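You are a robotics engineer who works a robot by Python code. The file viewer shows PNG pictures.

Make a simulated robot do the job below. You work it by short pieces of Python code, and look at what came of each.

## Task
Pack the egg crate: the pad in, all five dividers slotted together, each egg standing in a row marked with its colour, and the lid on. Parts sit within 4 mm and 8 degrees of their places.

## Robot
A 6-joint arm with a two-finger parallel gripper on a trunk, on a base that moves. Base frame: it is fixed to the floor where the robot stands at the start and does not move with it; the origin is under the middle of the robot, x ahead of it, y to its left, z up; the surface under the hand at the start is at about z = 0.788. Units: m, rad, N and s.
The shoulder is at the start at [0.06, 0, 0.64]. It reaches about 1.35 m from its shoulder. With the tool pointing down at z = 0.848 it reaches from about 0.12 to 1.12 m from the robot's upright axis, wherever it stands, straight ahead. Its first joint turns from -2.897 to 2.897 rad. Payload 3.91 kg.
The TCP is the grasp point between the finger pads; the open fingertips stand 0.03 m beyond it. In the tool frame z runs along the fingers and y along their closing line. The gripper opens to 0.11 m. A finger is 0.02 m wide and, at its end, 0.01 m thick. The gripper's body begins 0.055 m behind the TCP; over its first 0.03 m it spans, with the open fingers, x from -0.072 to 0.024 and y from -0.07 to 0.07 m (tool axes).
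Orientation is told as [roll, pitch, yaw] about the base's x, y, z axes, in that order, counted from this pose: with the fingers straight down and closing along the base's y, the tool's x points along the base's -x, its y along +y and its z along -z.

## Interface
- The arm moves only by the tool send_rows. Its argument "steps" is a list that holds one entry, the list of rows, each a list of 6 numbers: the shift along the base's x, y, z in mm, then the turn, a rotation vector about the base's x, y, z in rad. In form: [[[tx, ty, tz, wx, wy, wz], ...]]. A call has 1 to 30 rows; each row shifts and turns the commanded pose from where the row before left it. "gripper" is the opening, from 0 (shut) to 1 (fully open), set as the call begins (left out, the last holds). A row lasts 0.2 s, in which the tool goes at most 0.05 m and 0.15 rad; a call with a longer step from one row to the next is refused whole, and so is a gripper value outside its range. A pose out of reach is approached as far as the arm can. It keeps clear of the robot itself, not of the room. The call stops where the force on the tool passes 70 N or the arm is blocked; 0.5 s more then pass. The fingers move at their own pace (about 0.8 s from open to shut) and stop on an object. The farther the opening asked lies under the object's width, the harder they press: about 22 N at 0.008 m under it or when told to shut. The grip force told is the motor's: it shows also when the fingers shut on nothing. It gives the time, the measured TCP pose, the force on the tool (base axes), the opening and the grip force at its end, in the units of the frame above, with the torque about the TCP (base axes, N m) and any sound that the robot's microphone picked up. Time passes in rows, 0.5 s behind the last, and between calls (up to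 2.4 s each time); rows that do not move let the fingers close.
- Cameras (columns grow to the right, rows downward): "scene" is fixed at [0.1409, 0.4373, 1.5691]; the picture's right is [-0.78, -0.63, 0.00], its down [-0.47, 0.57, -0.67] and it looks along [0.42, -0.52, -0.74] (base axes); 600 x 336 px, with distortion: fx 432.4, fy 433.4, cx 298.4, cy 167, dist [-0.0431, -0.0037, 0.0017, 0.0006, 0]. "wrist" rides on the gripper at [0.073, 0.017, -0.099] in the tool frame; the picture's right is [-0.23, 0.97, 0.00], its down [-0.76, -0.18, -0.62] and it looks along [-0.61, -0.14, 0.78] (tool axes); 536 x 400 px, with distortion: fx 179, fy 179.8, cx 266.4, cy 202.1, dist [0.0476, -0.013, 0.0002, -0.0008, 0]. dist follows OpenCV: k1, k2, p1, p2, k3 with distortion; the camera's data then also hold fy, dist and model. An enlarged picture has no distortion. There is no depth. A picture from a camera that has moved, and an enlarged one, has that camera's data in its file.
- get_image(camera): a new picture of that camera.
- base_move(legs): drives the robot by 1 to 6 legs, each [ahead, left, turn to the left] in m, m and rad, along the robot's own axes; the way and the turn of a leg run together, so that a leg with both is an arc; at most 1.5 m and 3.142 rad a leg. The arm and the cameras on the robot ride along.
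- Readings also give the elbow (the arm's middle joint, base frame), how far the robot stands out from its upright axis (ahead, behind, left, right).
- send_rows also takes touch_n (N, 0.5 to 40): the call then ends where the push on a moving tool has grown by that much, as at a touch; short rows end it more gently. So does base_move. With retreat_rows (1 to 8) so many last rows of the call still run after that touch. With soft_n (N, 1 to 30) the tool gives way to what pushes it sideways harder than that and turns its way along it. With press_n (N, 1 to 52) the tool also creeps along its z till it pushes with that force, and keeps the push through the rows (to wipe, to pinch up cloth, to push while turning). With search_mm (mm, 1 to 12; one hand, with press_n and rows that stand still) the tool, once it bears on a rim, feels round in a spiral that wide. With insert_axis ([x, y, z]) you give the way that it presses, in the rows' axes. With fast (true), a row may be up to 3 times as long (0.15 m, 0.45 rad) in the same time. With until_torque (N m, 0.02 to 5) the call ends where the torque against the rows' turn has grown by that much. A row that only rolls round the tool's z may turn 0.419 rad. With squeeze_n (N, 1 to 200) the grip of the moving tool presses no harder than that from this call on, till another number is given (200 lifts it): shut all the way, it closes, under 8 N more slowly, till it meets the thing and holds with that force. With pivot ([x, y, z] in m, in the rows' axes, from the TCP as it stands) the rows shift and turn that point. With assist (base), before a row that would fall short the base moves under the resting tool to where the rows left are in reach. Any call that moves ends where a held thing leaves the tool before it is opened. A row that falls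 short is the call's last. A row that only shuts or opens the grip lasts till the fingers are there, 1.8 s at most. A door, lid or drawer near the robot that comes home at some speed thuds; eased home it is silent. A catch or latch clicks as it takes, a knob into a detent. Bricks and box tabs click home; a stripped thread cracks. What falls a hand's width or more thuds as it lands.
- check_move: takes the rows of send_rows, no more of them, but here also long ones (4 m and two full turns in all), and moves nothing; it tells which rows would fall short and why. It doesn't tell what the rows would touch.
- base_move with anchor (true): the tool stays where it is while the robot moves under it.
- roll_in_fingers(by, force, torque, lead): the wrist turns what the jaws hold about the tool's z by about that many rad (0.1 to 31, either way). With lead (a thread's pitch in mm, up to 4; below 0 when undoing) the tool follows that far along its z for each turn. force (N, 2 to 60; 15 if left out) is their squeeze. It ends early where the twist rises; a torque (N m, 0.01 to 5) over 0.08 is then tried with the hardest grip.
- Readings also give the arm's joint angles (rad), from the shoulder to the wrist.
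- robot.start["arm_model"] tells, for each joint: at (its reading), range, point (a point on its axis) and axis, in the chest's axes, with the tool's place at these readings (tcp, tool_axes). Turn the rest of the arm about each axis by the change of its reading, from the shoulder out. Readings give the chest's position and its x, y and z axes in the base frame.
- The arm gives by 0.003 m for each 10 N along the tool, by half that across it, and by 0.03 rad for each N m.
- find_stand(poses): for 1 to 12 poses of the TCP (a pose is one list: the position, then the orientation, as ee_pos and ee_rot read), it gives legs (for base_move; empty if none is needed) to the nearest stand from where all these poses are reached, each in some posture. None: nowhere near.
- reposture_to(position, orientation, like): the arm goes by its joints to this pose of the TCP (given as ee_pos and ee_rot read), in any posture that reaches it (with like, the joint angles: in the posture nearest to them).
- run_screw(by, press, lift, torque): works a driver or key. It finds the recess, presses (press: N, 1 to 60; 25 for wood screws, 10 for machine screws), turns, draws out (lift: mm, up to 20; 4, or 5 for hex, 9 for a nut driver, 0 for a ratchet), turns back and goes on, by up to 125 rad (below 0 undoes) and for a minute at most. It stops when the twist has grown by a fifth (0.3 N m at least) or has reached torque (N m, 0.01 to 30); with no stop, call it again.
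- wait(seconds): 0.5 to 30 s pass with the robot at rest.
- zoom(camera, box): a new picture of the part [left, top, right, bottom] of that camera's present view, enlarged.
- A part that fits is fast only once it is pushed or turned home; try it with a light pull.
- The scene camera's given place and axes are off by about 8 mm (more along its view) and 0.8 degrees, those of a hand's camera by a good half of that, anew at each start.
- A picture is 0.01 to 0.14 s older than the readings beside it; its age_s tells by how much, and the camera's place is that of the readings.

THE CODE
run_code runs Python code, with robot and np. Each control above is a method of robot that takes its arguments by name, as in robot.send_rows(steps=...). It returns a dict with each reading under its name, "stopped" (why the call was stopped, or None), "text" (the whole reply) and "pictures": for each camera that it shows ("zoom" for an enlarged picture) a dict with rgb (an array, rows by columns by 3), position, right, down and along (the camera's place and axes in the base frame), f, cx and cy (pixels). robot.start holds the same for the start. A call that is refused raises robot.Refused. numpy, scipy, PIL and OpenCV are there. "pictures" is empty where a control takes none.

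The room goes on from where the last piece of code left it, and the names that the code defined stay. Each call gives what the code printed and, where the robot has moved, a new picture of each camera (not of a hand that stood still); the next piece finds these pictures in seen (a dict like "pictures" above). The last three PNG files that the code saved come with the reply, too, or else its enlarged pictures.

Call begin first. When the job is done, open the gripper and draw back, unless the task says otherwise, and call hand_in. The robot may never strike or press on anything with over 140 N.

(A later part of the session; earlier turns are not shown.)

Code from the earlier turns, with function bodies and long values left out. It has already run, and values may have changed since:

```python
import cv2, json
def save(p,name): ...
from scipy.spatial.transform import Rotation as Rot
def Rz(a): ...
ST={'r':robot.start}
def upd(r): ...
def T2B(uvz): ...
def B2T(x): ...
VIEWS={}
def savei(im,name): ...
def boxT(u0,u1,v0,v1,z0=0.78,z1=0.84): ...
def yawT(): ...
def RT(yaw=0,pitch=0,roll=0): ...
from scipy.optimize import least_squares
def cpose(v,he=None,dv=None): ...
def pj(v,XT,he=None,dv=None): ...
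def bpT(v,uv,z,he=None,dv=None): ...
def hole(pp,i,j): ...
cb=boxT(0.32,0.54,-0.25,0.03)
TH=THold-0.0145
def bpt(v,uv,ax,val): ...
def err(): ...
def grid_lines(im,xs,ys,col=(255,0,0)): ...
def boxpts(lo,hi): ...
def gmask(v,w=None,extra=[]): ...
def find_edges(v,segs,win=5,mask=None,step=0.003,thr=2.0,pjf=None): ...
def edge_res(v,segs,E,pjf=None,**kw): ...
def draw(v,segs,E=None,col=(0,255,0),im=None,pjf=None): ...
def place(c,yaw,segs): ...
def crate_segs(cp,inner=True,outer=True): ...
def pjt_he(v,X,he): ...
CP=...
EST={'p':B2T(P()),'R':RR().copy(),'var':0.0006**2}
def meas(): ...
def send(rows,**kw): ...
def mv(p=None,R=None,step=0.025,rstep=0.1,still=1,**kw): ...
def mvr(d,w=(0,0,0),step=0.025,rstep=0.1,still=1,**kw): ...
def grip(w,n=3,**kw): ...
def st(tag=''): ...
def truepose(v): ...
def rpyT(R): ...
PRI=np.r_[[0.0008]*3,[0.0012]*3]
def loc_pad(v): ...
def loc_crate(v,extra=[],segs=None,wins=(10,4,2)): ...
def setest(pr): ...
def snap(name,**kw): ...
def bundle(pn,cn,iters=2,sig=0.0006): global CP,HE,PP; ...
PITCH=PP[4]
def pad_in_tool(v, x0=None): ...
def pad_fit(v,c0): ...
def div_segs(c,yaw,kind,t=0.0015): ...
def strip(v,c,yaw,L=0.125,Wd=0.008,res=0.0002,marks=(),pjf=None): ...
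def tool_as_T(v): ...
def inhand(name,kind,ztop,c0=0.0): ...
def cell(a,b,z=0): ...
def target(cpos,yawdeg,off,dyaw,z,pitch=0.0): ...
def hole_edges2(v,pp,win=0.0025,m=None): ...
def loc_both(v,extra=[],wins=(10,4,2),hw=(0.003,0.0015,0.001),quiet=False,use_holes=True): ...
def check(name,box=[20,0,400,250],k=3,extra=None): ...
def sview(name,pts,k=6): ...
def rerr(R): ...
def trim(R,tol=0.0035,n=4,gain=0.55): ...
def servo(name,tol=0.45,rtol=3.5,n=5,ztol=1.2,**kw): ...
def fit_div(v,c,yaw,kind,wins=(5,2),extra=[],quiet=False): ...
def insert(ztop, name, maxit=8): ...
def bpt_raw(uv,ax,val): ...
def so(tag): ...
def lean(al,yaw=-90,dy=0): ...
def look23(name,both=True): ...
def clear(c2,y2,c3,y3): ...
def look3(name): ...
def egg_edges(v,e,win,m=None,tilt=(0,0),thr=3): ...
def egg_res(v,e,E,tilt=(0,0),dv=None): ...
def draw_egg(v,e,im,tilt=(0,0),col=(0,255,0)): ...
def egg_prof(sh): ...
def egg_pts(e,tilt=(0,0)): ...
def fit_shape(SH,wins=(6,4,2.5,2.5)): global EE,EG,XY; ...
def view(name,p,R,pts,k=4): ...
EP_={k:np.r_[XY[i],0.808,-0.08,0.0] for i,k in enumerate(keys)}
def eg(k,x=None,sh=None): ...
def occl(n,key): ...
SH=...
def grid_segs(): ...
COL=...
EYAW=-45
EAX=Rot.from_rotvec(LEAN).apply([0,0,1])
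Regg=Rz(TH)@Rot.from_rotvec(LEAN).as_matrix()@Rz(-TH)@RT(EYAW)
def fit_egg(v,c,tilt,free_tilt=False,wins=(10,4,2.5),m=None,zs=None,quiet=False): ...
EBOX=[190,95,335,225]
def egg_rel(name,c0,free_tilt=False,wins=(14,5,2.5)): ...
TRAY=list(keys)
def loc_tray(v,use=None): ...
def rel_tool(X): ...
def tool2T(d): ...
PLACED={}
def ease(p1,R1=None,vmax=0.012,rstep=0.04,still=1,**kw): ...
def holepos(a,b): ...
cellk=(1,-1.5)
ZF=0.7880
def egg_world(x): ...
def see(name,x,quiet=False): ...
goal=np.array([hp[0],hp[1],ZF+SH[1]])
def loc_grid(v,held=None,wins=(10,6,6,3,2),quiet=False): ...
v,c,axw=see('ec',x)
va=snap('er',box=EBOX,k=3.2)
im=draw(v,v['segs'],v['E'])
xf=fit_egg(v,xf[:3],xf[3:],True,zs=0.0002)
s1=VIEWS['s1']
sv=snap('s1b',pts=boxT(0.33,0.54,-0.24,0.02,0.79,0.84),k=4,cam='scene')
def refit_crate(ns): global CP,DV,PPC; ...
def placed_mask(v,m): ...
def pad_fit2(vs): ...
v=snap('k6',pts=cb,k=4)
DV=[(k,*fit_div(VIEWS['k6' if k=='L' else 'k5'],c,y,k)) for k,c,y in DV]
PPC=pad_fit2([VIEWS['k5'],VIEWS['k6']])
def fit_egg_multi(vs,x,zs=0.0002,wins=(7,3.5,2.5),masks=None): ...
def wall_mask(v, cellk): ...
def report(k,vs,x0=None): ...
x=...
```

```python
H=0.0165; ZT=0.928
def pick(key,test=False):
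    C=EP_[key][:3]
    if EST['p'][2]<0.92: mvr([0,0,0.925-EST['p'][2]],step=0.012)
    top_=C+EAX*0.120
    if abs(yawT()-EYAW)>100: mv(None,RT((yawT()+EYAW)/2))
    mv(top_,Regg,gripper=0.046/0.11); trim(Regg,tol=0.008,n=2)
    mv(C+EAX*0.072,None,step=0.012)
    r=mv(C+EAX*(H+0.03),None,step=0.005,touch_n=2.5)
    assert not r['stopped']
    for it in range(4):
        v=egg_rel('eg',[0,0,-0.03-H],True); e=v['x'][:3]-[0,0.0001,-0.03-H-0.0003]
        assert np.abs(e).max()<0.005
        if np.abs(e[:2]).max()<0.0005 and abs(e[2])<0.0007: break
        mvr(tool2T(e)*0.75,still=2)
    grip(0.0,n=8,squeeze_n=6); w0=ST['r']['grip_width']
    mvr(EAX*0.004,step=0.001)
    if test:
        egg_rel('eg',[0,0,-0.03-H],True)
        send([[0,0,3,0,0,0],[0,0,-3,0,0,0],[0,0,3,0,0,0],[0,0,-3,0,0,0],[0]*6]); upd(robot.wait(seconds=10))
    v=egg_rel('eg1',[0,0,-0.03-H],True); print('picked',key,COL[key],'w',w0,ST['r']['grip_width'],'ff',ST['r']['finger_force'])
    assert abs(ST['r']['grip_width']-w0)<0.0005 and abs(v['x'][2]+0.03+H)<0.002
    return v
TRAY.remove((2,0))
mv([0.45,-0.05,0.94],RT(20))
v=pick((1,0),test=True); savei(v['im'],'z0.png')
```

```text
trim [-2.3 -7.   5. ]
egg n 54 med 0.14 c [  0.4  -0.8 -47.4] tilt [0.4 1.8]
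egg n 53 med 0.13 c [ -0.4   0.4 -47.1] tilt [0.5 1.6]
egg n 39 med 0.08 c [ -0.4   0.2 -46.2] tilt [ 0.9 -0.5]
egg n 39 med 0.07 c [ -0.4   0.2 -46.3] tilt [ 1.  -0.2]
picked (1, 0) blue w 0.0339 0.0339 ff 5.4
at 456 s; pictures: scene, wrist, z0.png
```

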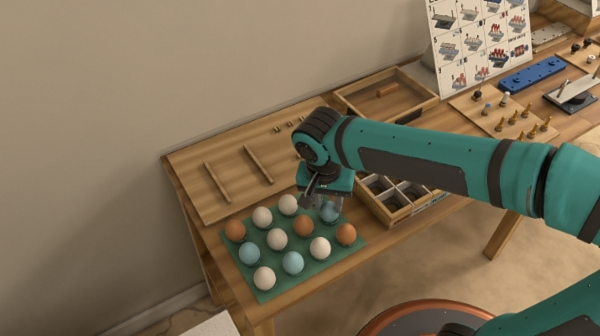

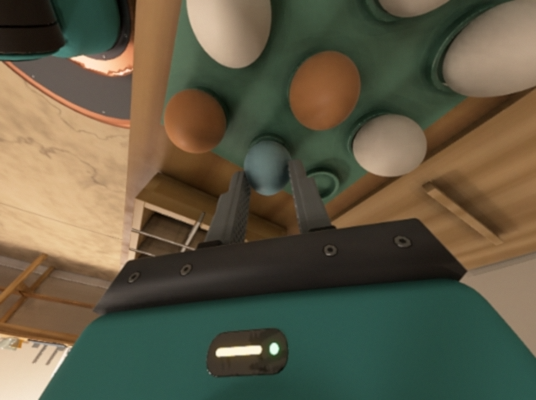

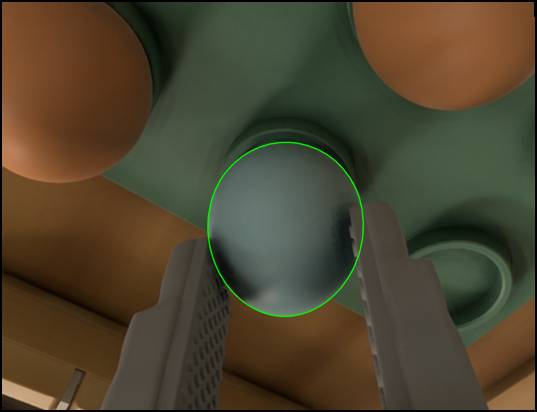

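```python
def carry(v,cellk,dang=337.5,th0=2.5,off=0.0015):
    d=np.array([np.cos(np.radians(dang)),np.sin(np.radians(dang)),0]); hp=holepos(*cellk)
    goal=np.array([hp[0],hp[1],ZF+SH[1]])+d*(off+0.004*np.radians(th0))
    Rp=Rz(TH)@Rot.from_rotvec(np.array([-d[1],d[0],0])*np.radians(th0)).as_matrix()@Rz(-TH)@RT(EYAW)
    x=v['x'].copy(); x[3:]=0
    tcp=goal-(Rz(-TH)@Rp)@(x[:3]*[-1,1,-1])
    return goal,Rp,tcp
def lower(cellk,goal,Rp,tcp,hrel=0.0007):
    ease([tcp[0],tcp[1],0.899],vmax=0.008,still=2)
    ve=egg_rel('eg4',[0,0,-0.03-H],True); x=ve['x'].copy(); x[3:]=0
    v,c,axw=see('ec',x,True); print(' hover err',((c-goal)*1000).round(1),'lean',np.degrees(axw[:2]).round(1))
    r=mvr(goal+[0,0,0.006]-c,step=0.004,touch_n=3); assert not r['stopped']
    v,c,axw=see('ec',x,True); print(' err',((c-goal)*1000).round(1))
    mvr((goal-c)*[0.8,0.8,1]+[0,0,0.002],step=0.001)
    for it in range(7):
        v,c,axw=see('ec',x,True); e=c-goal-[0,0,hrel]; print(' err',((c-goal)*1000).round(1),'n',len(v['E']))
        if np.abs(e[:2]).max()<0.00035 and -0.0004<e[2]<0.0006: break
        mvr(-e*0.6,still=2)
    print(' lean',np.degrees(axw[:2]).round(1),'tips z',round(EST['p'][2]*1000-30,1)); 
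    return c
def release(cellk,c):
    grip(0.044,n=4)
    mvr([0,0,0.028],step=0.005); upd(robot.wait(seconds=1))
    v=snap('ec2',box=[90,0,470,245],k=3.2); PLACED[cellk]=np.r_[c[:2],ZF+SH[1],0,0]; pr=loc_grid(v)
    EST['p']=pr[0].copy(); EST['R']=pr[1].copy()
    x,n,med=fit_egg_multi([v],PLACED[cellk],wins=(14,),masks=[wall_mask(v,cellk)])
    x=report(cellk,[v],x)
    return draw_egg(v,np.r_[x[:3],SH],draw(v,v['segs'],v['E']),x[3:])
def do_place(v,cellk,**kw):
    goal,Rp,tcp=carry(v,cellk,**kw)
    ease(EST['p']+EAX*0.02,vmax=0.006,still=0); ease([EST['p'][0],EST['p'][1],ZT],Rp,still=0)
    ease([tcp[0],tcp[1],ZT],vmax=0.025); trim(Rp,tol=0.008,n=2)
    c=lower(cellk,goal,Rp,tcp); return release(cellk,c)
TRAY.remove((1,0))
savei(do_place(v,(1,-0.5)),'z0.png')
```

```text
trim [ 3.1 -0.7  1.3]
egg n 39 med 0.13 c [ -0.4   0.1 -46.3] tilt [ 1.5 -0.2]
 hover err [ 0.   0.6 41.6] lean [ 2.3 -1.1]
 err [ 0.5 -1.1  6.4]
 err [-0.5  0.3  1.5] n 255
 err [-0.3 -0.3  0.7] n 257
 lean [ 2.3 -1.1] tips z 828.4
grid n 302 med 0.18 dv [ 1.   0.1  0.4 -1.7  2.1 -1.7]
(1, -0.5) n [56] med 0.16 off [ 2.  -1.2] lean(u,v) [ 3.4 -2.6] |lean| 4.2 z 811.3
at 473 s; pictures: scene, wrist, z0.png
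```

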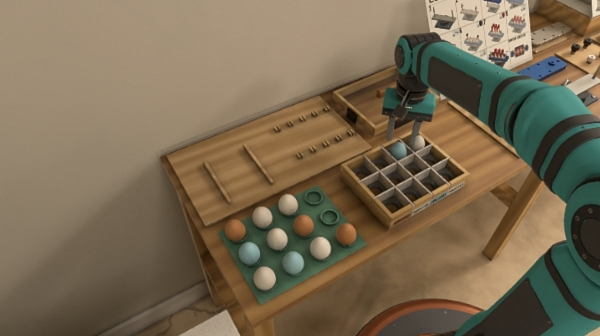

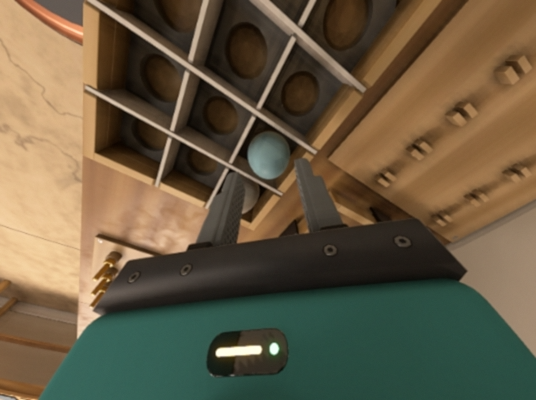

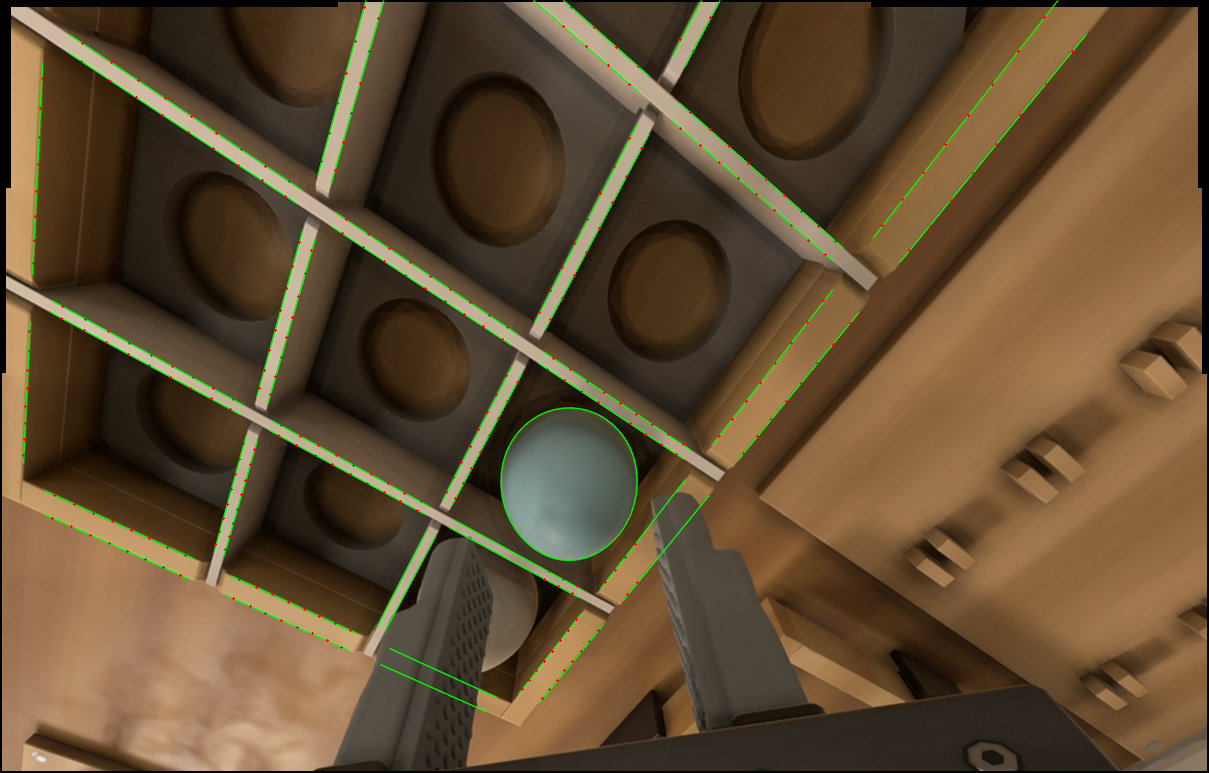

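```python
def regrip(cellk,yaw):
    x=PLACED[cellk]; lv=np.array([x[4],-x[3]]); up=np.r_[x[:2]-SH[1]*lv,ZF+SH[1]]
    mvr([0,0,0.90-EST['p'][2]],step=0.01)
    mv([up[0],up[1],0.90],RT(yaw),gripper=0.054/0.11); trim(RT(yaw),tol=0.008,n=2)
    tcp=up+[0,0,0.03+H]
    v,_,_=see('ec',np.array([0,0,0.2,0,0]) if False else np.array([0,0,-0.046,0,0]),True)
    r=mvr(tcp+[0,0,0.005]-EST['p'],step=0.004,touch_n=2); assert not r['stopped']
    for it in range(4):
        v,_,_=see('ec',np.array([0,0,-0.046,0,0]),True); e=EST['p']-tcp; print(' err',(e*1000).round(1))
        if np.abs(e).max()<0.0005: break
        mvr(-e*0.75,step=0.002,still=2)
    grip(0.0,n=10,squeeze_n=6); w0=ST['r']['grip_width']
    v=egg_rel('eg',[0,0,-0.03-H],True)
    mvr([0,0,0.004],step=0.001); v=egg_rel('eg1',[0,0,-0.03-H],True); print('w',w0,ST['r']['grip_width'])
    return v
v=regrip((1,-1.5),-54); savei(v['im'],'z0.png')
```

```text
trim [-0.4 -2.8  4.1]
 err [-0.3 -0.1  6.9]
 err [0.2 0.  1.3]
 err [0.4 0.1 0. ]
egg n 38 med 0.09 c [  0.9   1.4 -47.8] tilt [5.2 4.4]
egg n 36 med 0.07 c [  1.5   1.5 -50.7] tilt [4.7 3.3]
w 0.0329 0.0294
at 485 s; pictures: scene, wrist, z0.png
```

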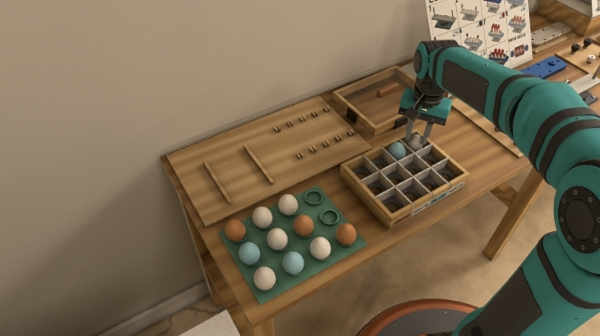

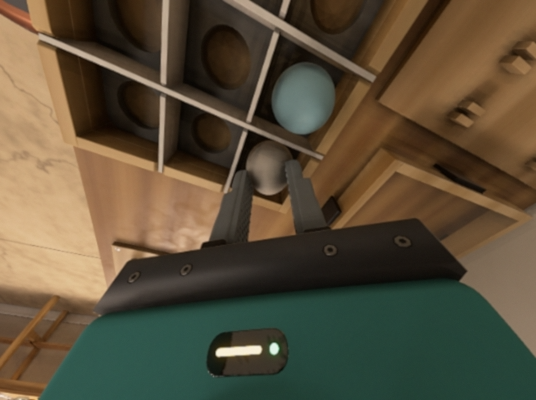

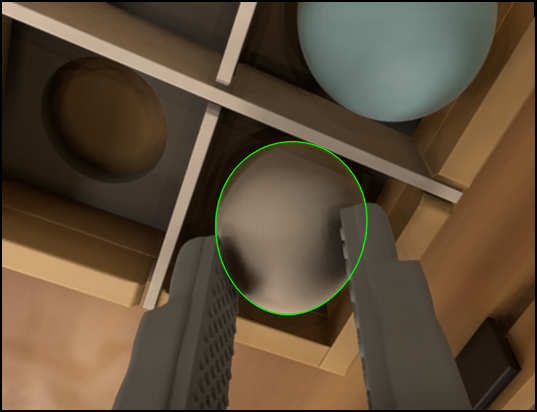

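```python
st()
x=v['x']; vv,c,axw=see('ec',x); print(((c-np.r_[holepos(1,-1.5)[:2],ZF+SH[1]])*1000).round(1),np.degrees(axw[:2]).round(1))
grip(0.048,n=4)
mvr([0,0,0.028],step=0.005); upd(robot.wait(seconds=1))
va=snap('ec2',box=[90,0,470,245],k=3.2); setest(loc_grid(va))
mv([0.44,-0.14,0.94],RT(20),gripper=1.0); vb=view('k6',[0.43,-0.15,0.94],RT(90),cb); setest(loc_grid(vb))
PPC=pad_fit2([va,vb])
for k in PLACED:
    x,n,med=fit_egg_multi([va,vb],np.r_[holepos(*k)[:2],0.8113,0,0],wins=(16,),masks=[wall_mask(v,k) for v in (va,vb)]); report(k,[va,vb],x)
im=draw(vb,vb['segs'],vb['E'])
for x in PLACED.values(): draw_egg(vb,np.r_[x[:3],SH],im,x[3:])
savei(im,'z0.png')
```

```text
est [ 494.2 -193.   862. ] meas [ 493.6 -194.   861.7] rpyT [  -2.   -4. -941.] F [-0.4 -0.3  1.8] Tq [-0.02 -0.01  0.03] w 0.0294 ff 4.4
grid n 189 med 0.24 dv [-0.3  0.3  0.7 -0.6  0.  -3. ]
[ 2.5 -0.5 -0.3] [-2.  -5.2]
grid n 228 med 0.24 dv [-0.   1.2  0.4 -1.3  0.2 -2.7]
true [ 493.8 -192.3  890.5] [  -1.9   -3.6 -943.2]
grid n 433 med 0.37 dv [-0.5 -0.3  0.1  1.  -0.1 -2.4]
true [ 430.7 -149.8  940.6] [   3.4   -2.1 1567.7]
pad n 95 med 0.06999999999999999 rel crate [  0.8  -0.5 -29.8   6. ]
(1, -1.5) n [60, 55] med 0.21 off [-1.6 -2. ] lean(u,v) [-9.9 -8.3] |lean| 12.9 z 811.1
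(1, -0.5) n [60, 52] med 0.18 off [2.7 0.2] lean(u,v) [6.9 3. ] |lean| 7.6 z 811.0
at 496 s; pictures: scene, wrist, z0.png
```

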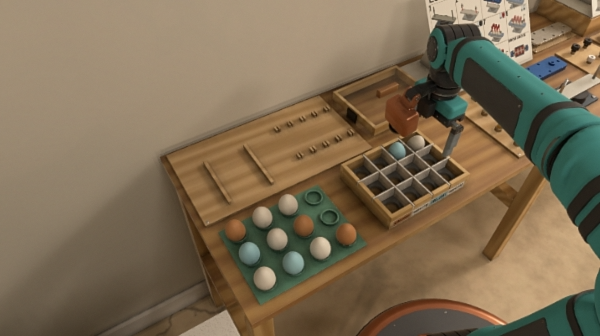

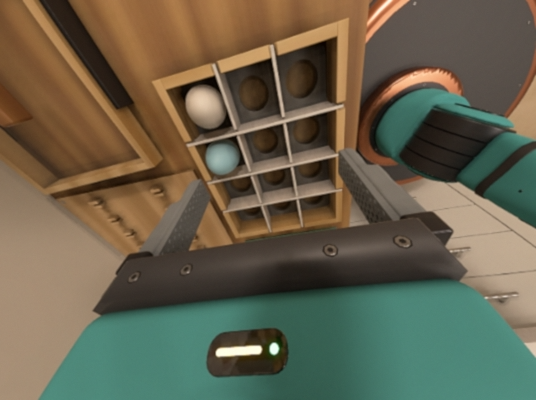

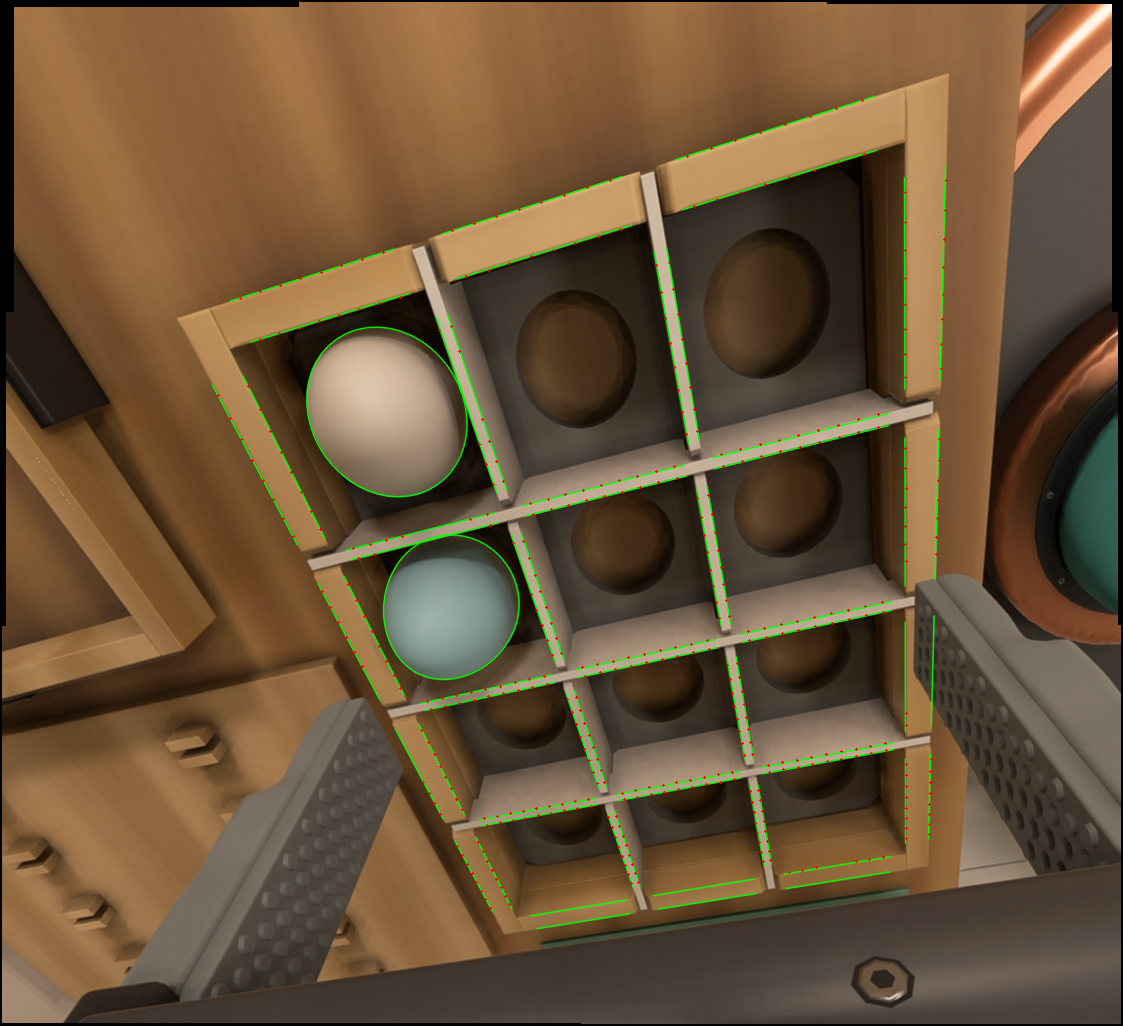

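```python
upd(robot.wait(seconds=25))
vb=snap('k6',pts=cb,k=4); loc_grid(vb)
for k in PLACED: report(k,[vb])
vc=view('k5',[0.46,-0.13,0.95],RT(10),cb)
for n in ('k5','k6'): loc_crate(VIEWS[n],wins=(10,5,2))
refit_crate(['k5','k6'])
for n in ('k5','k6'): loc_crate(VIEWS[n],wins=(10,5,2))
DV=[(k,*fit_div(VIEWS['k6' if k=='L' else 'k5'],c,y,k)) for k,c,y in DV]
for n in ('k5','k6'): loc_grid(VIEWS[n])
setest(truepose(vc))
PPC=pad_fit2([VIEWS['k5'],VIEWS['k6']])
for k in PLACED: report(k,[vb,vc])
im=draw(vc,vc['segs'],vc['E'])
for x in PLACED.values(): draw_egg(vc,np.r_[x[:3],SH],im,x[3:])
savei(im,'z0.png')
```

```text
grid n 439 med 0.38 dv [-0.5 -0.3  0.1  1.1 -0.1 -2.5]
(1, -1.5) n [55] med 0.22 off [-1.6 -2.1] lean(u,v) [-11.4  -7.1] |lean| 13.5 z 811.3
(1, -0.5) n [51] med 0.17 off [2.6 0.1] lean(u,v) [7.1 3. ] |lean| 7.7 z 811.2
loc_crate n 276 med px 0.17 dv [ 0.2  0.8 -1.   0.4  4.7 -2.2]
loc_crate n 269 med px 0.18 dv [-0.3 -0.1 -0.  -0.3  0.3 -2.3]
crate moved [ 0.6 -0.1  0. ] 2.2
loc_crate n 276 med px 0.17 dv [ 0.6  0.5 -1.   0.4  4.6  0. ]
loc_crate n 268 med px 0.19 dv [ 0.4 -0.4 -0.1 -0.5 -0.1 -0.1]
div n 132 med 0.27 c [ 408.3 -109.7  825.6] yaw -1559.0 score 60
div n 130 med 0.2 c [ 464.  -109.2  825.6] yaw -1558.4 score 60
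div n 116 med 0.14 c [ 436.4 -164.8  825.6] yaw 10.4 score 60
div n 112 med 0.2 c [ 435.9 -109.6  825.6] yaw 11.3 score 60
div n 110 med 0.32 c [435.4 -54.  825.6] yaw 9.8 score 50
grid n 433 med 0.19 dv [ 0.5  0.5 -1.1  0.4  4.3 -0.2]
grid n 438 med 0.28 dv [ 0.4 -0.8  0.   1.3  0.1  0. ]
true [ 460.1 -129.6  950.3] [ -5.    9.1 175.8]
pad n 153 med 0.06999999999999999 rel crate [  0.8  -0.4 -29.8   6.7]
(1, -1.5) n [55, 48] med 0.2 off [-1.5 -2.1] lean(u,v) [-10.3  -8.3] |lean| 13.2 z 811.0
(1, -0.5) n [52, 56] med 0.22 off [2.8 0.3] lean(u,v) [7.5 2.6] |lean| 8.0 z 810.8
at 525 s; pictures: scene, wrist, z0.png
```

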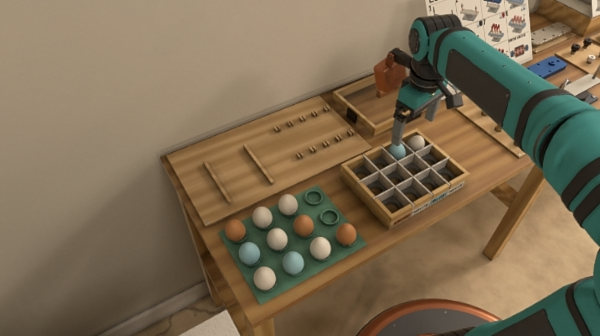

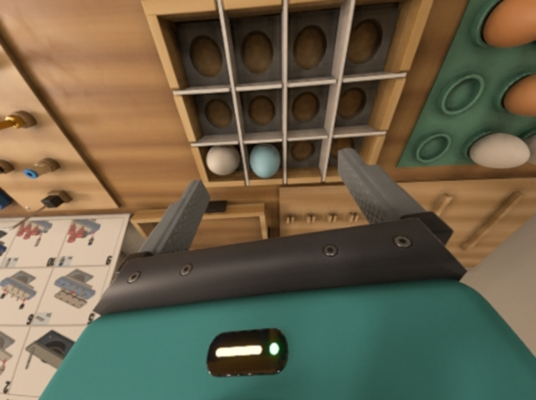

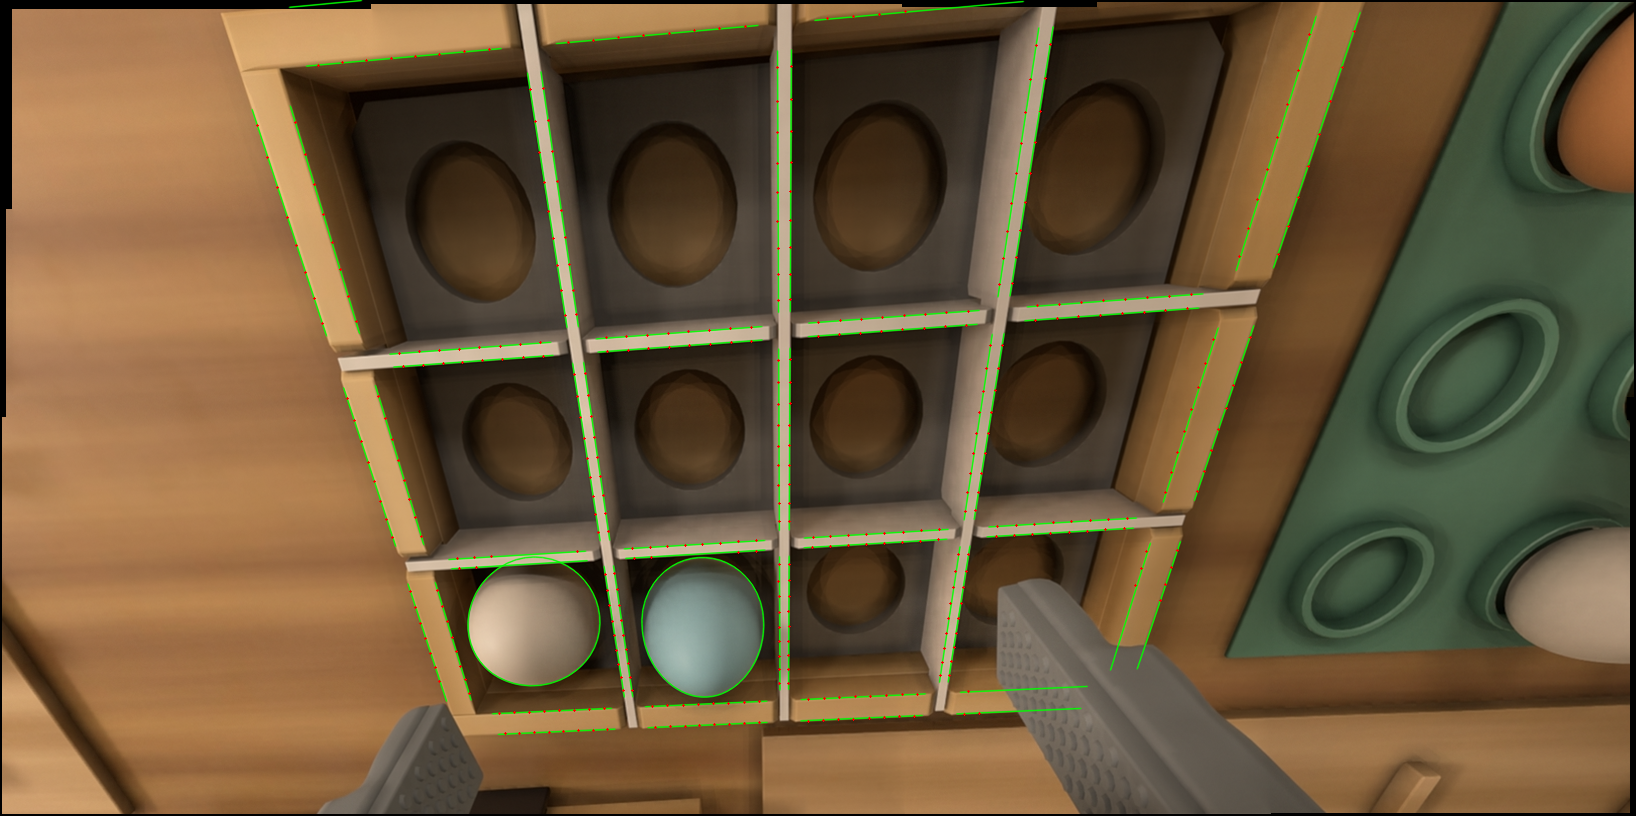

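```python
def tiltR(dang,th,yaw):
    d=np.array([np.cos(np.radians(dang)),np.sin(np.radians(dang)),0])
    return Rz(TH)@Rot.from_rotvec(np.array([-d[1],d[0],0])*np.radians(th)).as_matrix()@Rz(-TH)@RT(yaw)
def see0(name='ec'):
    v=snap(name,box=[90,0,470,245],k=2.8); pr=loc_grid(v,quiet=True)
    EST['p']=pr[0].copy(); EST['R']=pr[1].copy(); EST['var']=0.0002**2; return v
def in_tool(x):
    ax_=Rot.from_rotvec([x[3],x[4],0]).apply([0,0,1]); a=((Rz(-TH)@EST['R']).T@ax_)*[-1,1,-1]
    return np.r_[rel_tool(x[:3]),-a[1],a[0]]
def regrip2(cellk,th_tool,ztip=0.8272):
    x=PLACED[cellk]; lv=np.array([x[4],-x[3]]); dang=np.degrees(np.arctan2(lv[1],lv[0])); th=np.linalg.norm(lv)
    yaw=(dang+90)%180-90; Rg=tiltR(dang,th_tool,yaw); axT=(Rz(-TH)@Rg)@[0,0,-1]
    tip=np.r_[x[:2]+lv*0.010,ztip]; tcp=tip+axT*0.03
    print('dang',dang,'yaw',yaw)
    if EST['p'][2]<0.895: mvr([0,0,0.90-EST['p'][2]],step=0.01)
    mv(tcp+axT*0.04,Rg,gripper=0.045/0.11); trim(Rg,tol=0.008,n=2); see0()
    r=mvr(tcp+axT*0.006-EST['p'],step=0.004,touch_n=2); assert not r['stopped']
    for it in range(6):
        see0(); e=EST['p']-tcp; xt=in_tool(x)
        v=snap('eg',box=EBOX,k=3.2); xf=fit_egg(tool_as_T(v),xt[:3],xt[3:],False,wins=(6,3),zs=0.0003,quiet=True)
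        print(' err',(e*1000).round(1),'egg in tool',(xt[:3]*1000).round(1),np.degrees(xt[3:]).round(1),'fit',(xf[:3]*1000).round(1))
        ey=xf[1]-0.0001-0.016*xt[3]*0
        if abs(e[2])<0.0005 and abs(ey)<0.0003: break
        mvr(tool2T([0,ey*0.7,0])+[0,0,-e[2]*0.8],step=0.002,still=2)
    grip(0.0,n=9,squeeze_n=6); w0=ST['r']['grip_width']; st()
    v=snap('eg',box=EBOX,k=3.2); x1=fit_egg(tool_as_T(v),xf[:3],xt[3:],False,wins=(6,3))
    mvr([0,0,0.002],step=0.0007,still=3)
    v=snap('eg1',box=EBOX,k=3.2); vv=tool_as_T(v); x2=fit_egg(vv,x1[:3],xt[3:],False,wins=(6,3)); fit_egg(vv,x2[:3],xt[3:],True,wins=(4,3))
    print('w',w0,ST['r']['grip_width']); v['im']=draw_egg(vv,np.r_[x2[:3],SH],vv['rgb'].copy(),x2[3:]); v['x']=x2
    return v,dang,yaw,np.degrees(th)
v,dang,yaw,th=regrip2((1,-1.5),5.0,0.8276); savei(v['im'],'z0.png')
```

```text
dang -141.27622392966882 yaw 38.72377607033118
trim [ 6.1 -7.6  0.8]
 err [1.2 1.1 3.2] egg in tool [ -2.2   0.4 -49.7] [ 0.6 -6.8] fit [  0.6  -0.6 -54.3]
   (off by [-3.2 -1.2  3.3] )
 err [1.4 1.2 0.4] egg in tool [ -2.5   0.2 -46.9] [ 0.3 -6.4] fit [  0.6  -0.6 -51.9]
   (off by [-3.4 -1.3  3.8] )
 err [1.2 1.2 0.2] egg in tool [ -2.6   0.3 -46.7] [ 0.4 -6.1] fit [  0.5  -0.5 -52. ]
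   (off by [-2.8 -2.3  5.1] )
 err [-0.  -1.2  4.5] egg in tool [  0.8   0.7 -51.3] [-0.2 -7.8] fit [  0.7   0.7 -51.1]
 err [-0.6 -0.1  0.4] egg in tool [  1.   -0.5 -47.2] [-0.2 -7.8] fit [  1.   -0.5 -47.2]
 err [-0.1 -1.3  0.1] egg in tool [  1.4   0.8 -46.9] [-0.2 -7.7] fit [  1.4   0.7 -46.8]
 est [ 487.9 -198.7  857.5] meas [ 487.4 -199.   857.7] rpyT [  8. -92. 677.] F [-0.1  0.1  0.9] Tq [0.01 0.07 0.01] w 0.0335 ff 5.3
egg n 34 med 0.32 c [  1.3   0.3 -47.2] tilt [-0.3 -7.7]
egg n 26 med 1.09 c [ -2.    0.9 -41.7] tilt [-0.2 -7.7]
egg n 25 med 0.24 c [ -0.4   0.7 -46.9] tilt [-2.6  2.2]
w 0.0335 0.0299
at 540 s; pictures: scene, wrist, z0.png
```

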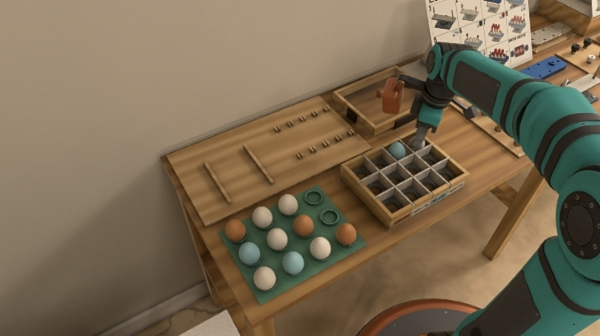

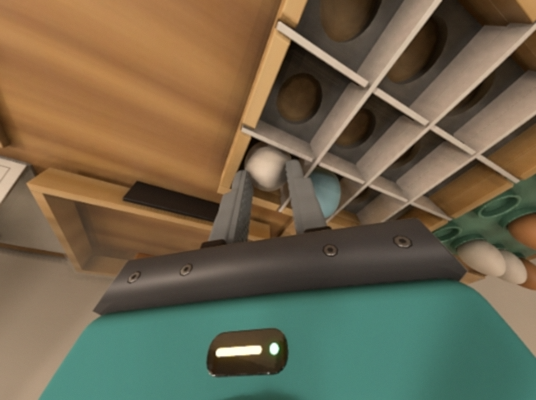

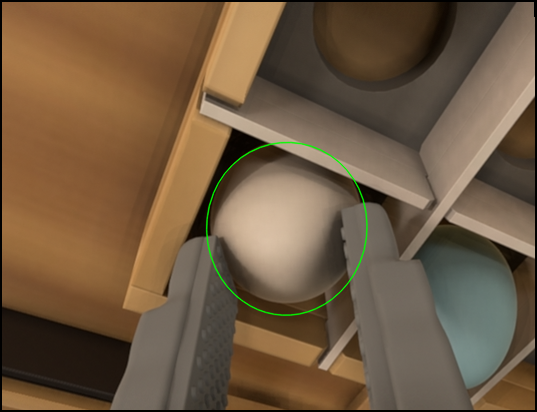

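```python
st()
vv=tool_as_T(VIEWS['eg1']); best=[]
for ty in (-5,-15,-25,-35):
    for z in (-0.049,-0.052):
        x=np.r_[0.001-0.016*np.radians(ty+8),0.0003,z,0,np.radians(ty)]
        x=fit_egg(vv,x[:3],x[3:],True,wins=(7,4,2.5),zs=0.001)
grip(0.046,n=4)
mvr([0,0,0.03],step=0.005); upd(robot.wait(seconds=1))
mv([0.46,-0.16,0.93],RT(0),gripper=1.0,still=3); va=snap('k5',pts=cb,k=4); setest(loc_grid(va))
vb=view('k6',[0.46,-0.16,0.93],RT(90),cb); setest(loc_grid(vb))
def survey(vs,ks=None):
    for k in (ks or list(PLACED)):
        ms=[wall_mask(v,k) for v in vs]; cand=[]
        for l in ((0,0),(10,0),(-10,0),(0,10),(0,-10),(-15,-15)):
            l=np.radians(l); x0=np.r_[holepos(*k)[:2]+l*0.015,0.8113,-l[1],l[0]]
            x,n,med=fit_egg_multi(vs,x0,wins=(12,5,2.5),masks=ms); cand.append((sum(n)/(med+0.3),x))
            if l[0]==0 and l[1]==0 and med<0.3 and sum(n)>40*len(vs): break
        report(k,vs,max(cand,key=lambda c:c[0])[1])
survey([va,vb]); PPC=pad_fit2([va,vb])
ims=[]
for w in (va,vb):
    im=draw(w,w['segs'],w['E'])
    for x in PLACED.values(): draw_egg(w,np.r_[x[:3],SH],im,x[3:])
    ims.append(im)
savei(ims[0],'z0.png'); savei(ims[1],'z1.png')
```

```text
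est [ 487.9 -198.7  859.5] meas [ 487.3 -198.2  861.2] rpyT [  3. -93. 676.] F [-0.4 -0.4  2.8] Tq [-0.04  0.02 -0.01] w 0.0299 ff 5.0
egg n 36 med 0.18 c [  0.3   0.3 -49.8] tilt [-2.  -9.8]
egg n 35 med 0.29 c [  1.3  -0.2 -52. ] tilt [-3.6 -6.7]
egg n 22 med 0.23 c [  6.6  -0.9 -57.7] tilt [ -2.4 -13.5]
egg n 33 med 0.2 c [  1.4  -0.3 -52.5] tilt [-3. -6.]
egg n 20 med 0.28 c [  6.6   0.8 -51.4] tilt [ 21.4 -12.1]
egg n 23 med 0.43 c [  9.5   2.2 -57.1] tilt [ 21.4 -31.4]
egg n 20 med 0.36 c [  9.   -1.1 -48.9] tilt [ -3.4 -45.3]
egg n 20 med 0.29 c [  7.2   0.6 -52.8] tilt [ 23.  -10.4]
grid n 396 med 0.21 dv [0.6 0.1 0.5 0.  3.1 1.1]
true [ 460.  -159.9  930.3] [-0.5 -2.  -0.9]
grid n 363 med 0.3 dv [ 1.  -0.5  0.6  2.5  0.7  0.6]
true [ 460.5 -159.7  930.1] [   3.8    0.5 1571.6]
(1, -1.5) n [47, 60] med 0.21 off [-1.8 -2.2] lean(u,v) [-11.4  -9.5] |lean| 14.8 z 810.9
(1, -0.5) n [53, 48] med 0.21 off [2.8 0.4] lean(u,v) [7.7 2.9] |lean| 8.2 z 810.9
pad n 152 med 0.07800000000000001 rel crate [  0.9  -0.5 -29.8   6.4]
at 551 s; pictures: scene, wrist, z0.png, z1.png
```

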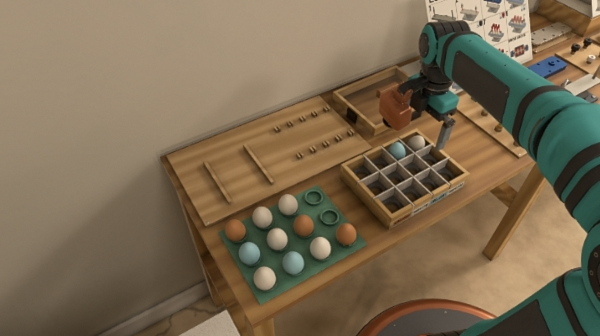

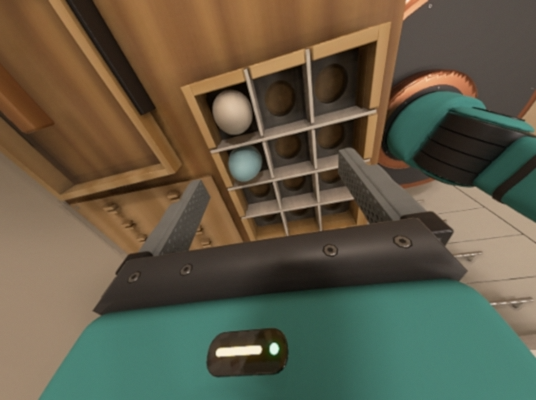

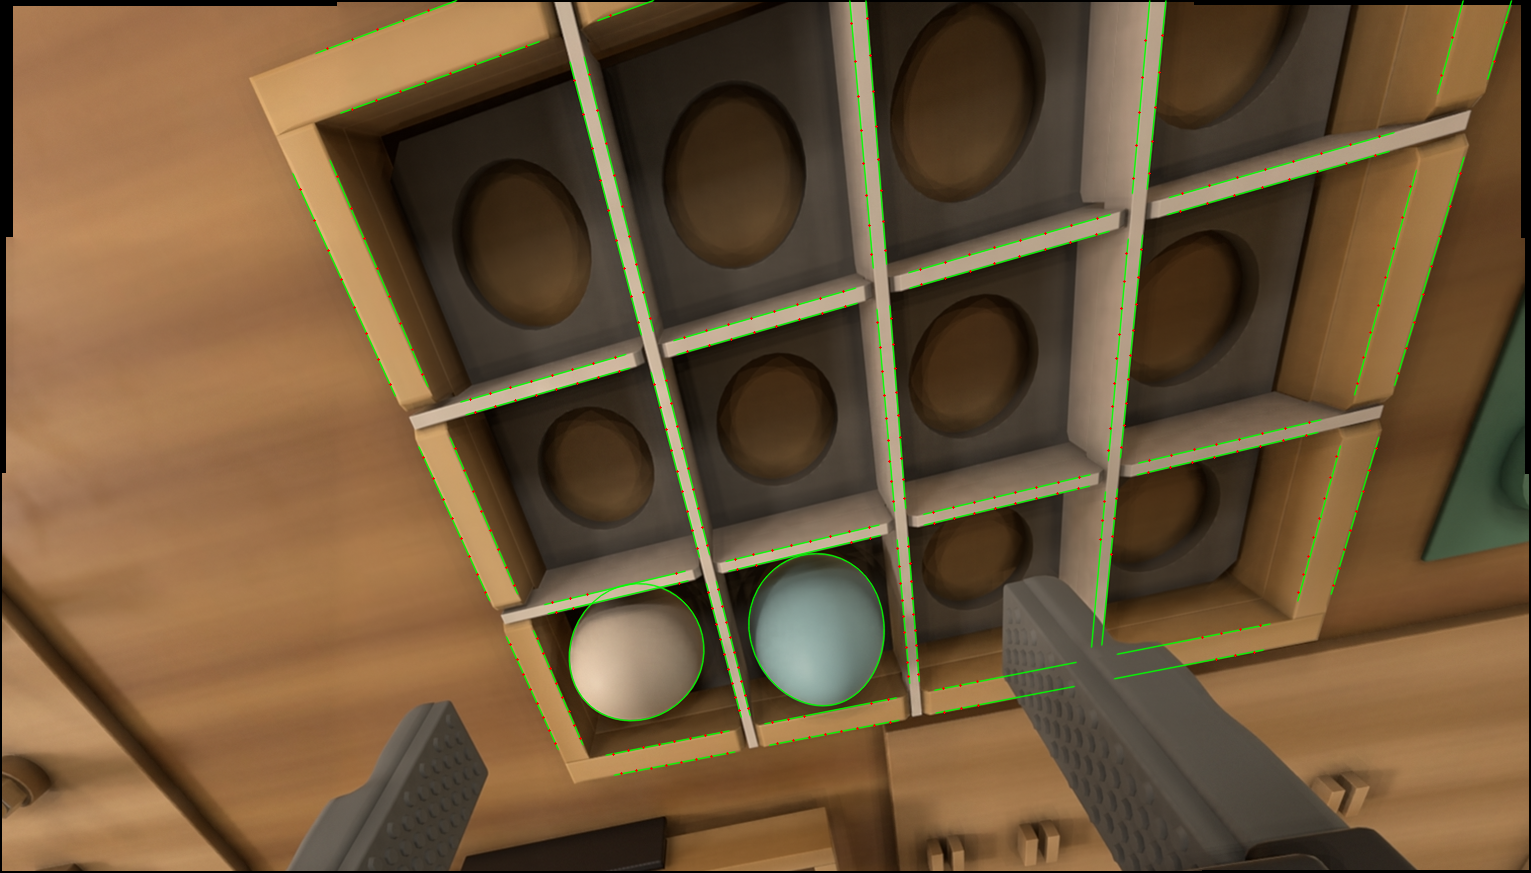

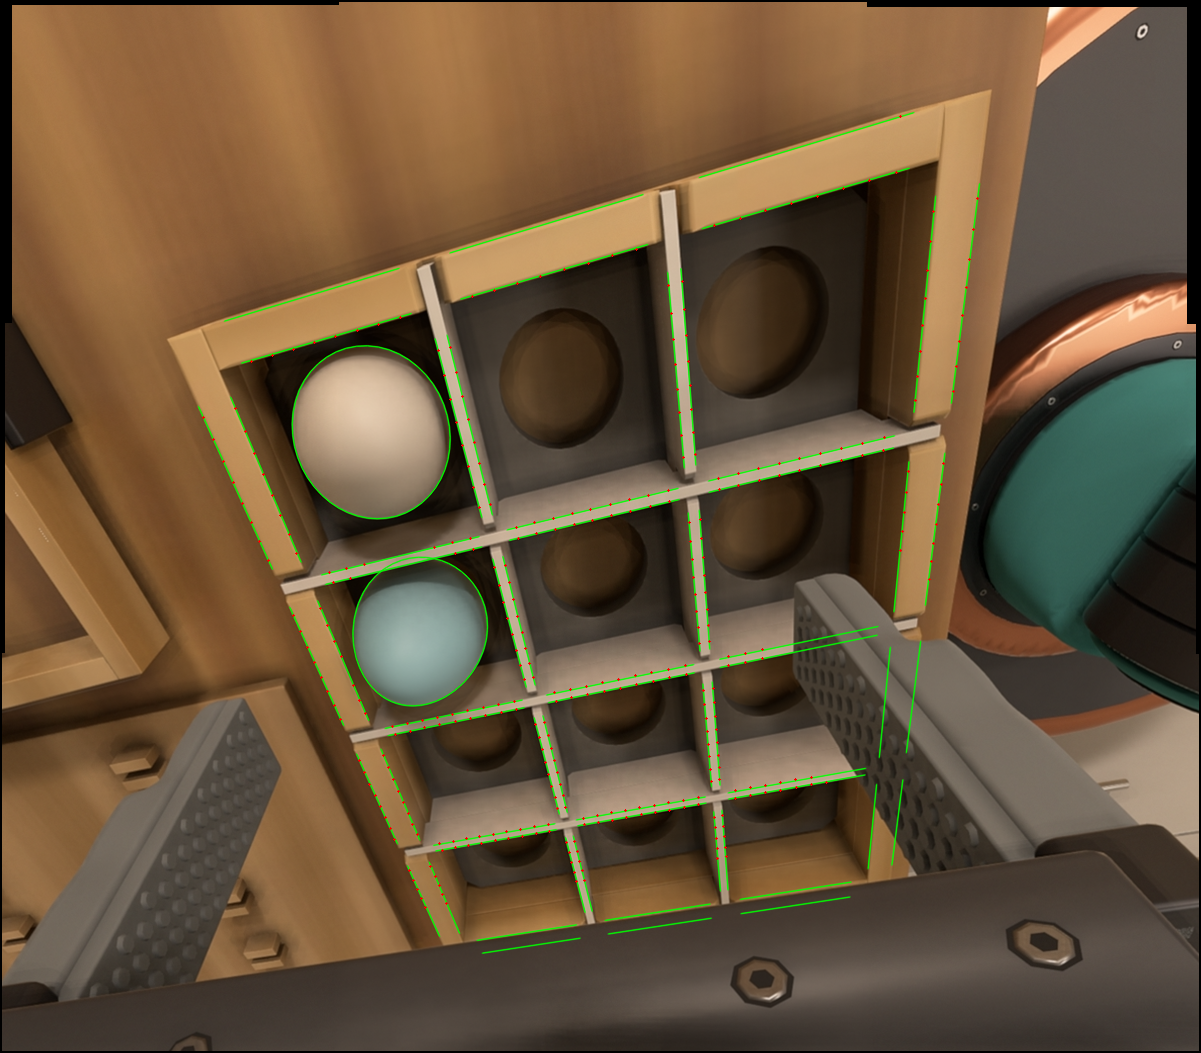

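```python
def loc_grid(v,held=None,quiet=False,init=None):
    v['dv']=np.zeros(6); m=gmask(v)
    if held is not None:
        q=pj(tool_as_T(v),egg_pts(np.r_[held,SH+[0.002,0.002,0.002,0]])); cv2.fillConvexPoly(m,cv2.convexHull(q.astype(np.int32)),1)
    placed_mask(v,m)
    rim=crate_segs(CP); segs=np.concatenate([rim,grid_segs()]); best=None
    starts=[(np.zeros(6),(5,4,2)),(np.zeros(6),(10,6,6,3,2))]
    if init is not None:
        d=np.r_[T2B(init-truepose(v)[0]),0,0,0]; starts=[(d,(5,4,2)),(d*0.5,(6,4,2))]+starts
    for dv0,wins in starts:
        v['dv']=dv0.copy()
        for it,win in enumerate(wins):
            sg=rim if win>8 else segs
            E=find_edges(v,sg,win=win,mask=m,step=0.005)
            s=least_squares(lambda dv: np.r_[edge_res(v,sg,E,dv=dv)/1.0,dv/PRI],v['dv'],x_scale=0.001,loss='soft_l1' if win>4 else 'cauchy'); v['dv']=s.x
        sc=np.sum(np.abs(s.fun[:-6])<0.7)-0.5*np.sum((s.x/PRI)**2)
        if best is None or sc>best[0]: best=(sc,s,E)
    sc,s,E=best; v['dv']=s.x; v['E']=E; v['segs']=segs; v['sc']=sc
    if not quiet or np.abs(s.x[:3]).max()>0.003: print('grid n',len(E),'med',np.median(np.abs(s.fun[:-6])).round(2),'dv',(s.x*1000).round(1))
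    return truepose(v)
GB=[60,0,500,245]
def see0(name='ec',held=None):
    v=snap(name,box=GB,k=2.4); pr=loc_grid(v,held=held,quiet=True,init=EST['p'])
    EST['p']=pr[0].copy(); EST['R']=pr[1].copy(); EST['var']=0.0002**2; return v
def see(name,x,quiet=False):
    v=see0(name,x[:3]); c,axw=egg_world(x); return v,c,axw
def low_tip(w=None):
    w=ST['r']['grip_width'] if w is None else w
    return min((EST['p']+tool2T([a,s*(w/2+o),-0.03]))[2] for a in (-0.01,0.01) for s in (-1,1) for o in (0,0.01))
def regrip3(cellk,shift=0.004,zlow=0.8264):
    x=PLACED[cellk]; lv=np.array([x[4],-x[3]]); dang=np.degrees(np.arctan2(lv[1],lv[0])); th=np.linalg.norm(lv)
    yaw=(dang+90)%180-90; Rg=RT(yaw)
    tcp=np.r_[x[:2]+lv*0.009+lv/th*shift,zlow+0.03]
    if EST['p'][2]<0.895: mvr([0,0,0.90-EST['p'][2]],step=0.01)
    mv(tcp+[0,0,0.04],Rg,gripper=0.044/0.11); trim(Rg,tol=0.006,n=3); see0()
    r=mvr(tcp+[0,0,0.004]-EST['p'],step=0.004,touch_n=2); assert not r['stopped']
    for it in range(8):
        g=see0(); xt=in_tool(x); ez=low_tip()-zlow
        v=snap('eg',box=EBOX,k=3.2); xf=fit_egg(tool_as_T(v),xt[:3],xt[3:],False,wins=(6,3),zs=0.0003,quiet=True)
        print(' low',round(low_tip()*1000,1),'egg in tool',(xt[:3]*1000).round(1),np.degrees(xt[3:]).round(1),'fit',(xf[:3]*1000).round(1),'sc',round(g['sc']))
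        ey=xf[1]-0.0001-0.009*xt[3]
        if -0.0003<ez<0.0003 and abs(ey)<0.0004: break
        mvr(tool2T([0,ey*0.5,0])+[0,0,-ez*(0.7 if ez>0 else 1)],step=0.001,still=2)
    grip(0.0,n=9,squeeze_n=7); w0=ST['r']['grip_width']; st()
    v=snap('eg',box=EBOX,k=3.2); x1=fit_egg(tool_as_T(v),xf[:3],xt[3:],False,wins=(6,3))
    mvr([0,0,0.0025],step=0.0006,still=3); st()
    v=snap('eg1',box=EBOX,k=3.2); vv=tool_as_T(v); x2=fit_egg(vv,x1[:3],xt[3:],False,wins=(6,3)); fit_egg(vv,x2[:3],xt[3:],True,wins=(4,3))
    print('w',w0,ST['r']['grip_width']); v['im']=draw_egg(vv,np.r_[x2[:3],SH],vv['rgb'].copy(),x2[3:]); v['x']=x2
    return v,dang,yaw,np.degrees(th)
v,dang,yaw,th=regrip3((1,-1.5)); savei(v['im'],'z0.png')
```

```text
trim [-5.  -0.3  1. ]
 low 831.5 egg in tool [  7.2   0.8 -50.8] [  0.2 -14.9] fit [  7.2   0.8 -50.7] sc 204
 low 827.0 egg in tool [  6.7  -0.3 -46.3] [  0.2 -14.9] fit [  6.7  -0.2 -46.3] sc 189
 low 827.0 egg in tool [  6.7  -0.3 -46.2] [  0.2 -14.9] fit [  6.7  -0.2 -46.2] sc 189
 low 826.1 egg in tool [  6.2   0.6 -45.3] [  0.2 -14.9] fit [  6.2   0.7 -45.4] sc 182
 low 826.6 egg in tool [  6.3  -0.3 -45.8] [  0.2 -14.9] fit [  6.3  -0.2 -45.9] sc 181
 est [ 486.9 -198.3  856.7] meas [ 486.2 -200.   857.2] rpyT [ -5.  -1. 695.] F [-0.2  0.3  2. ] Tq [ 0.05  0.01 -0.04] w 0.0336 ff 5.7
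egg n 26 med 0.09 c [  6.1   0.7 -46.4] tilt [  0.2 -14.9]
 est [ 486.9 -198.3  859.2] meas [ 486.3 -199.6  859.9] rpyT [ -3.  -1. 695.] F [-0.1 -0.4  3.3] Tq [-0.04 -0.03  0.01] w 0.03 ff 6.7
egg n 23 med 0.1 c [  6.7   0.5 -49.9] tilt [  0.2 -14.9]
egg n 22 med 0.07 c [  6.4   0.5 -49.1] tilt [ -0.5 -16.8]
w 0.0336 0.03
at 565 s; pictures: scene, wrist, z0.png
```

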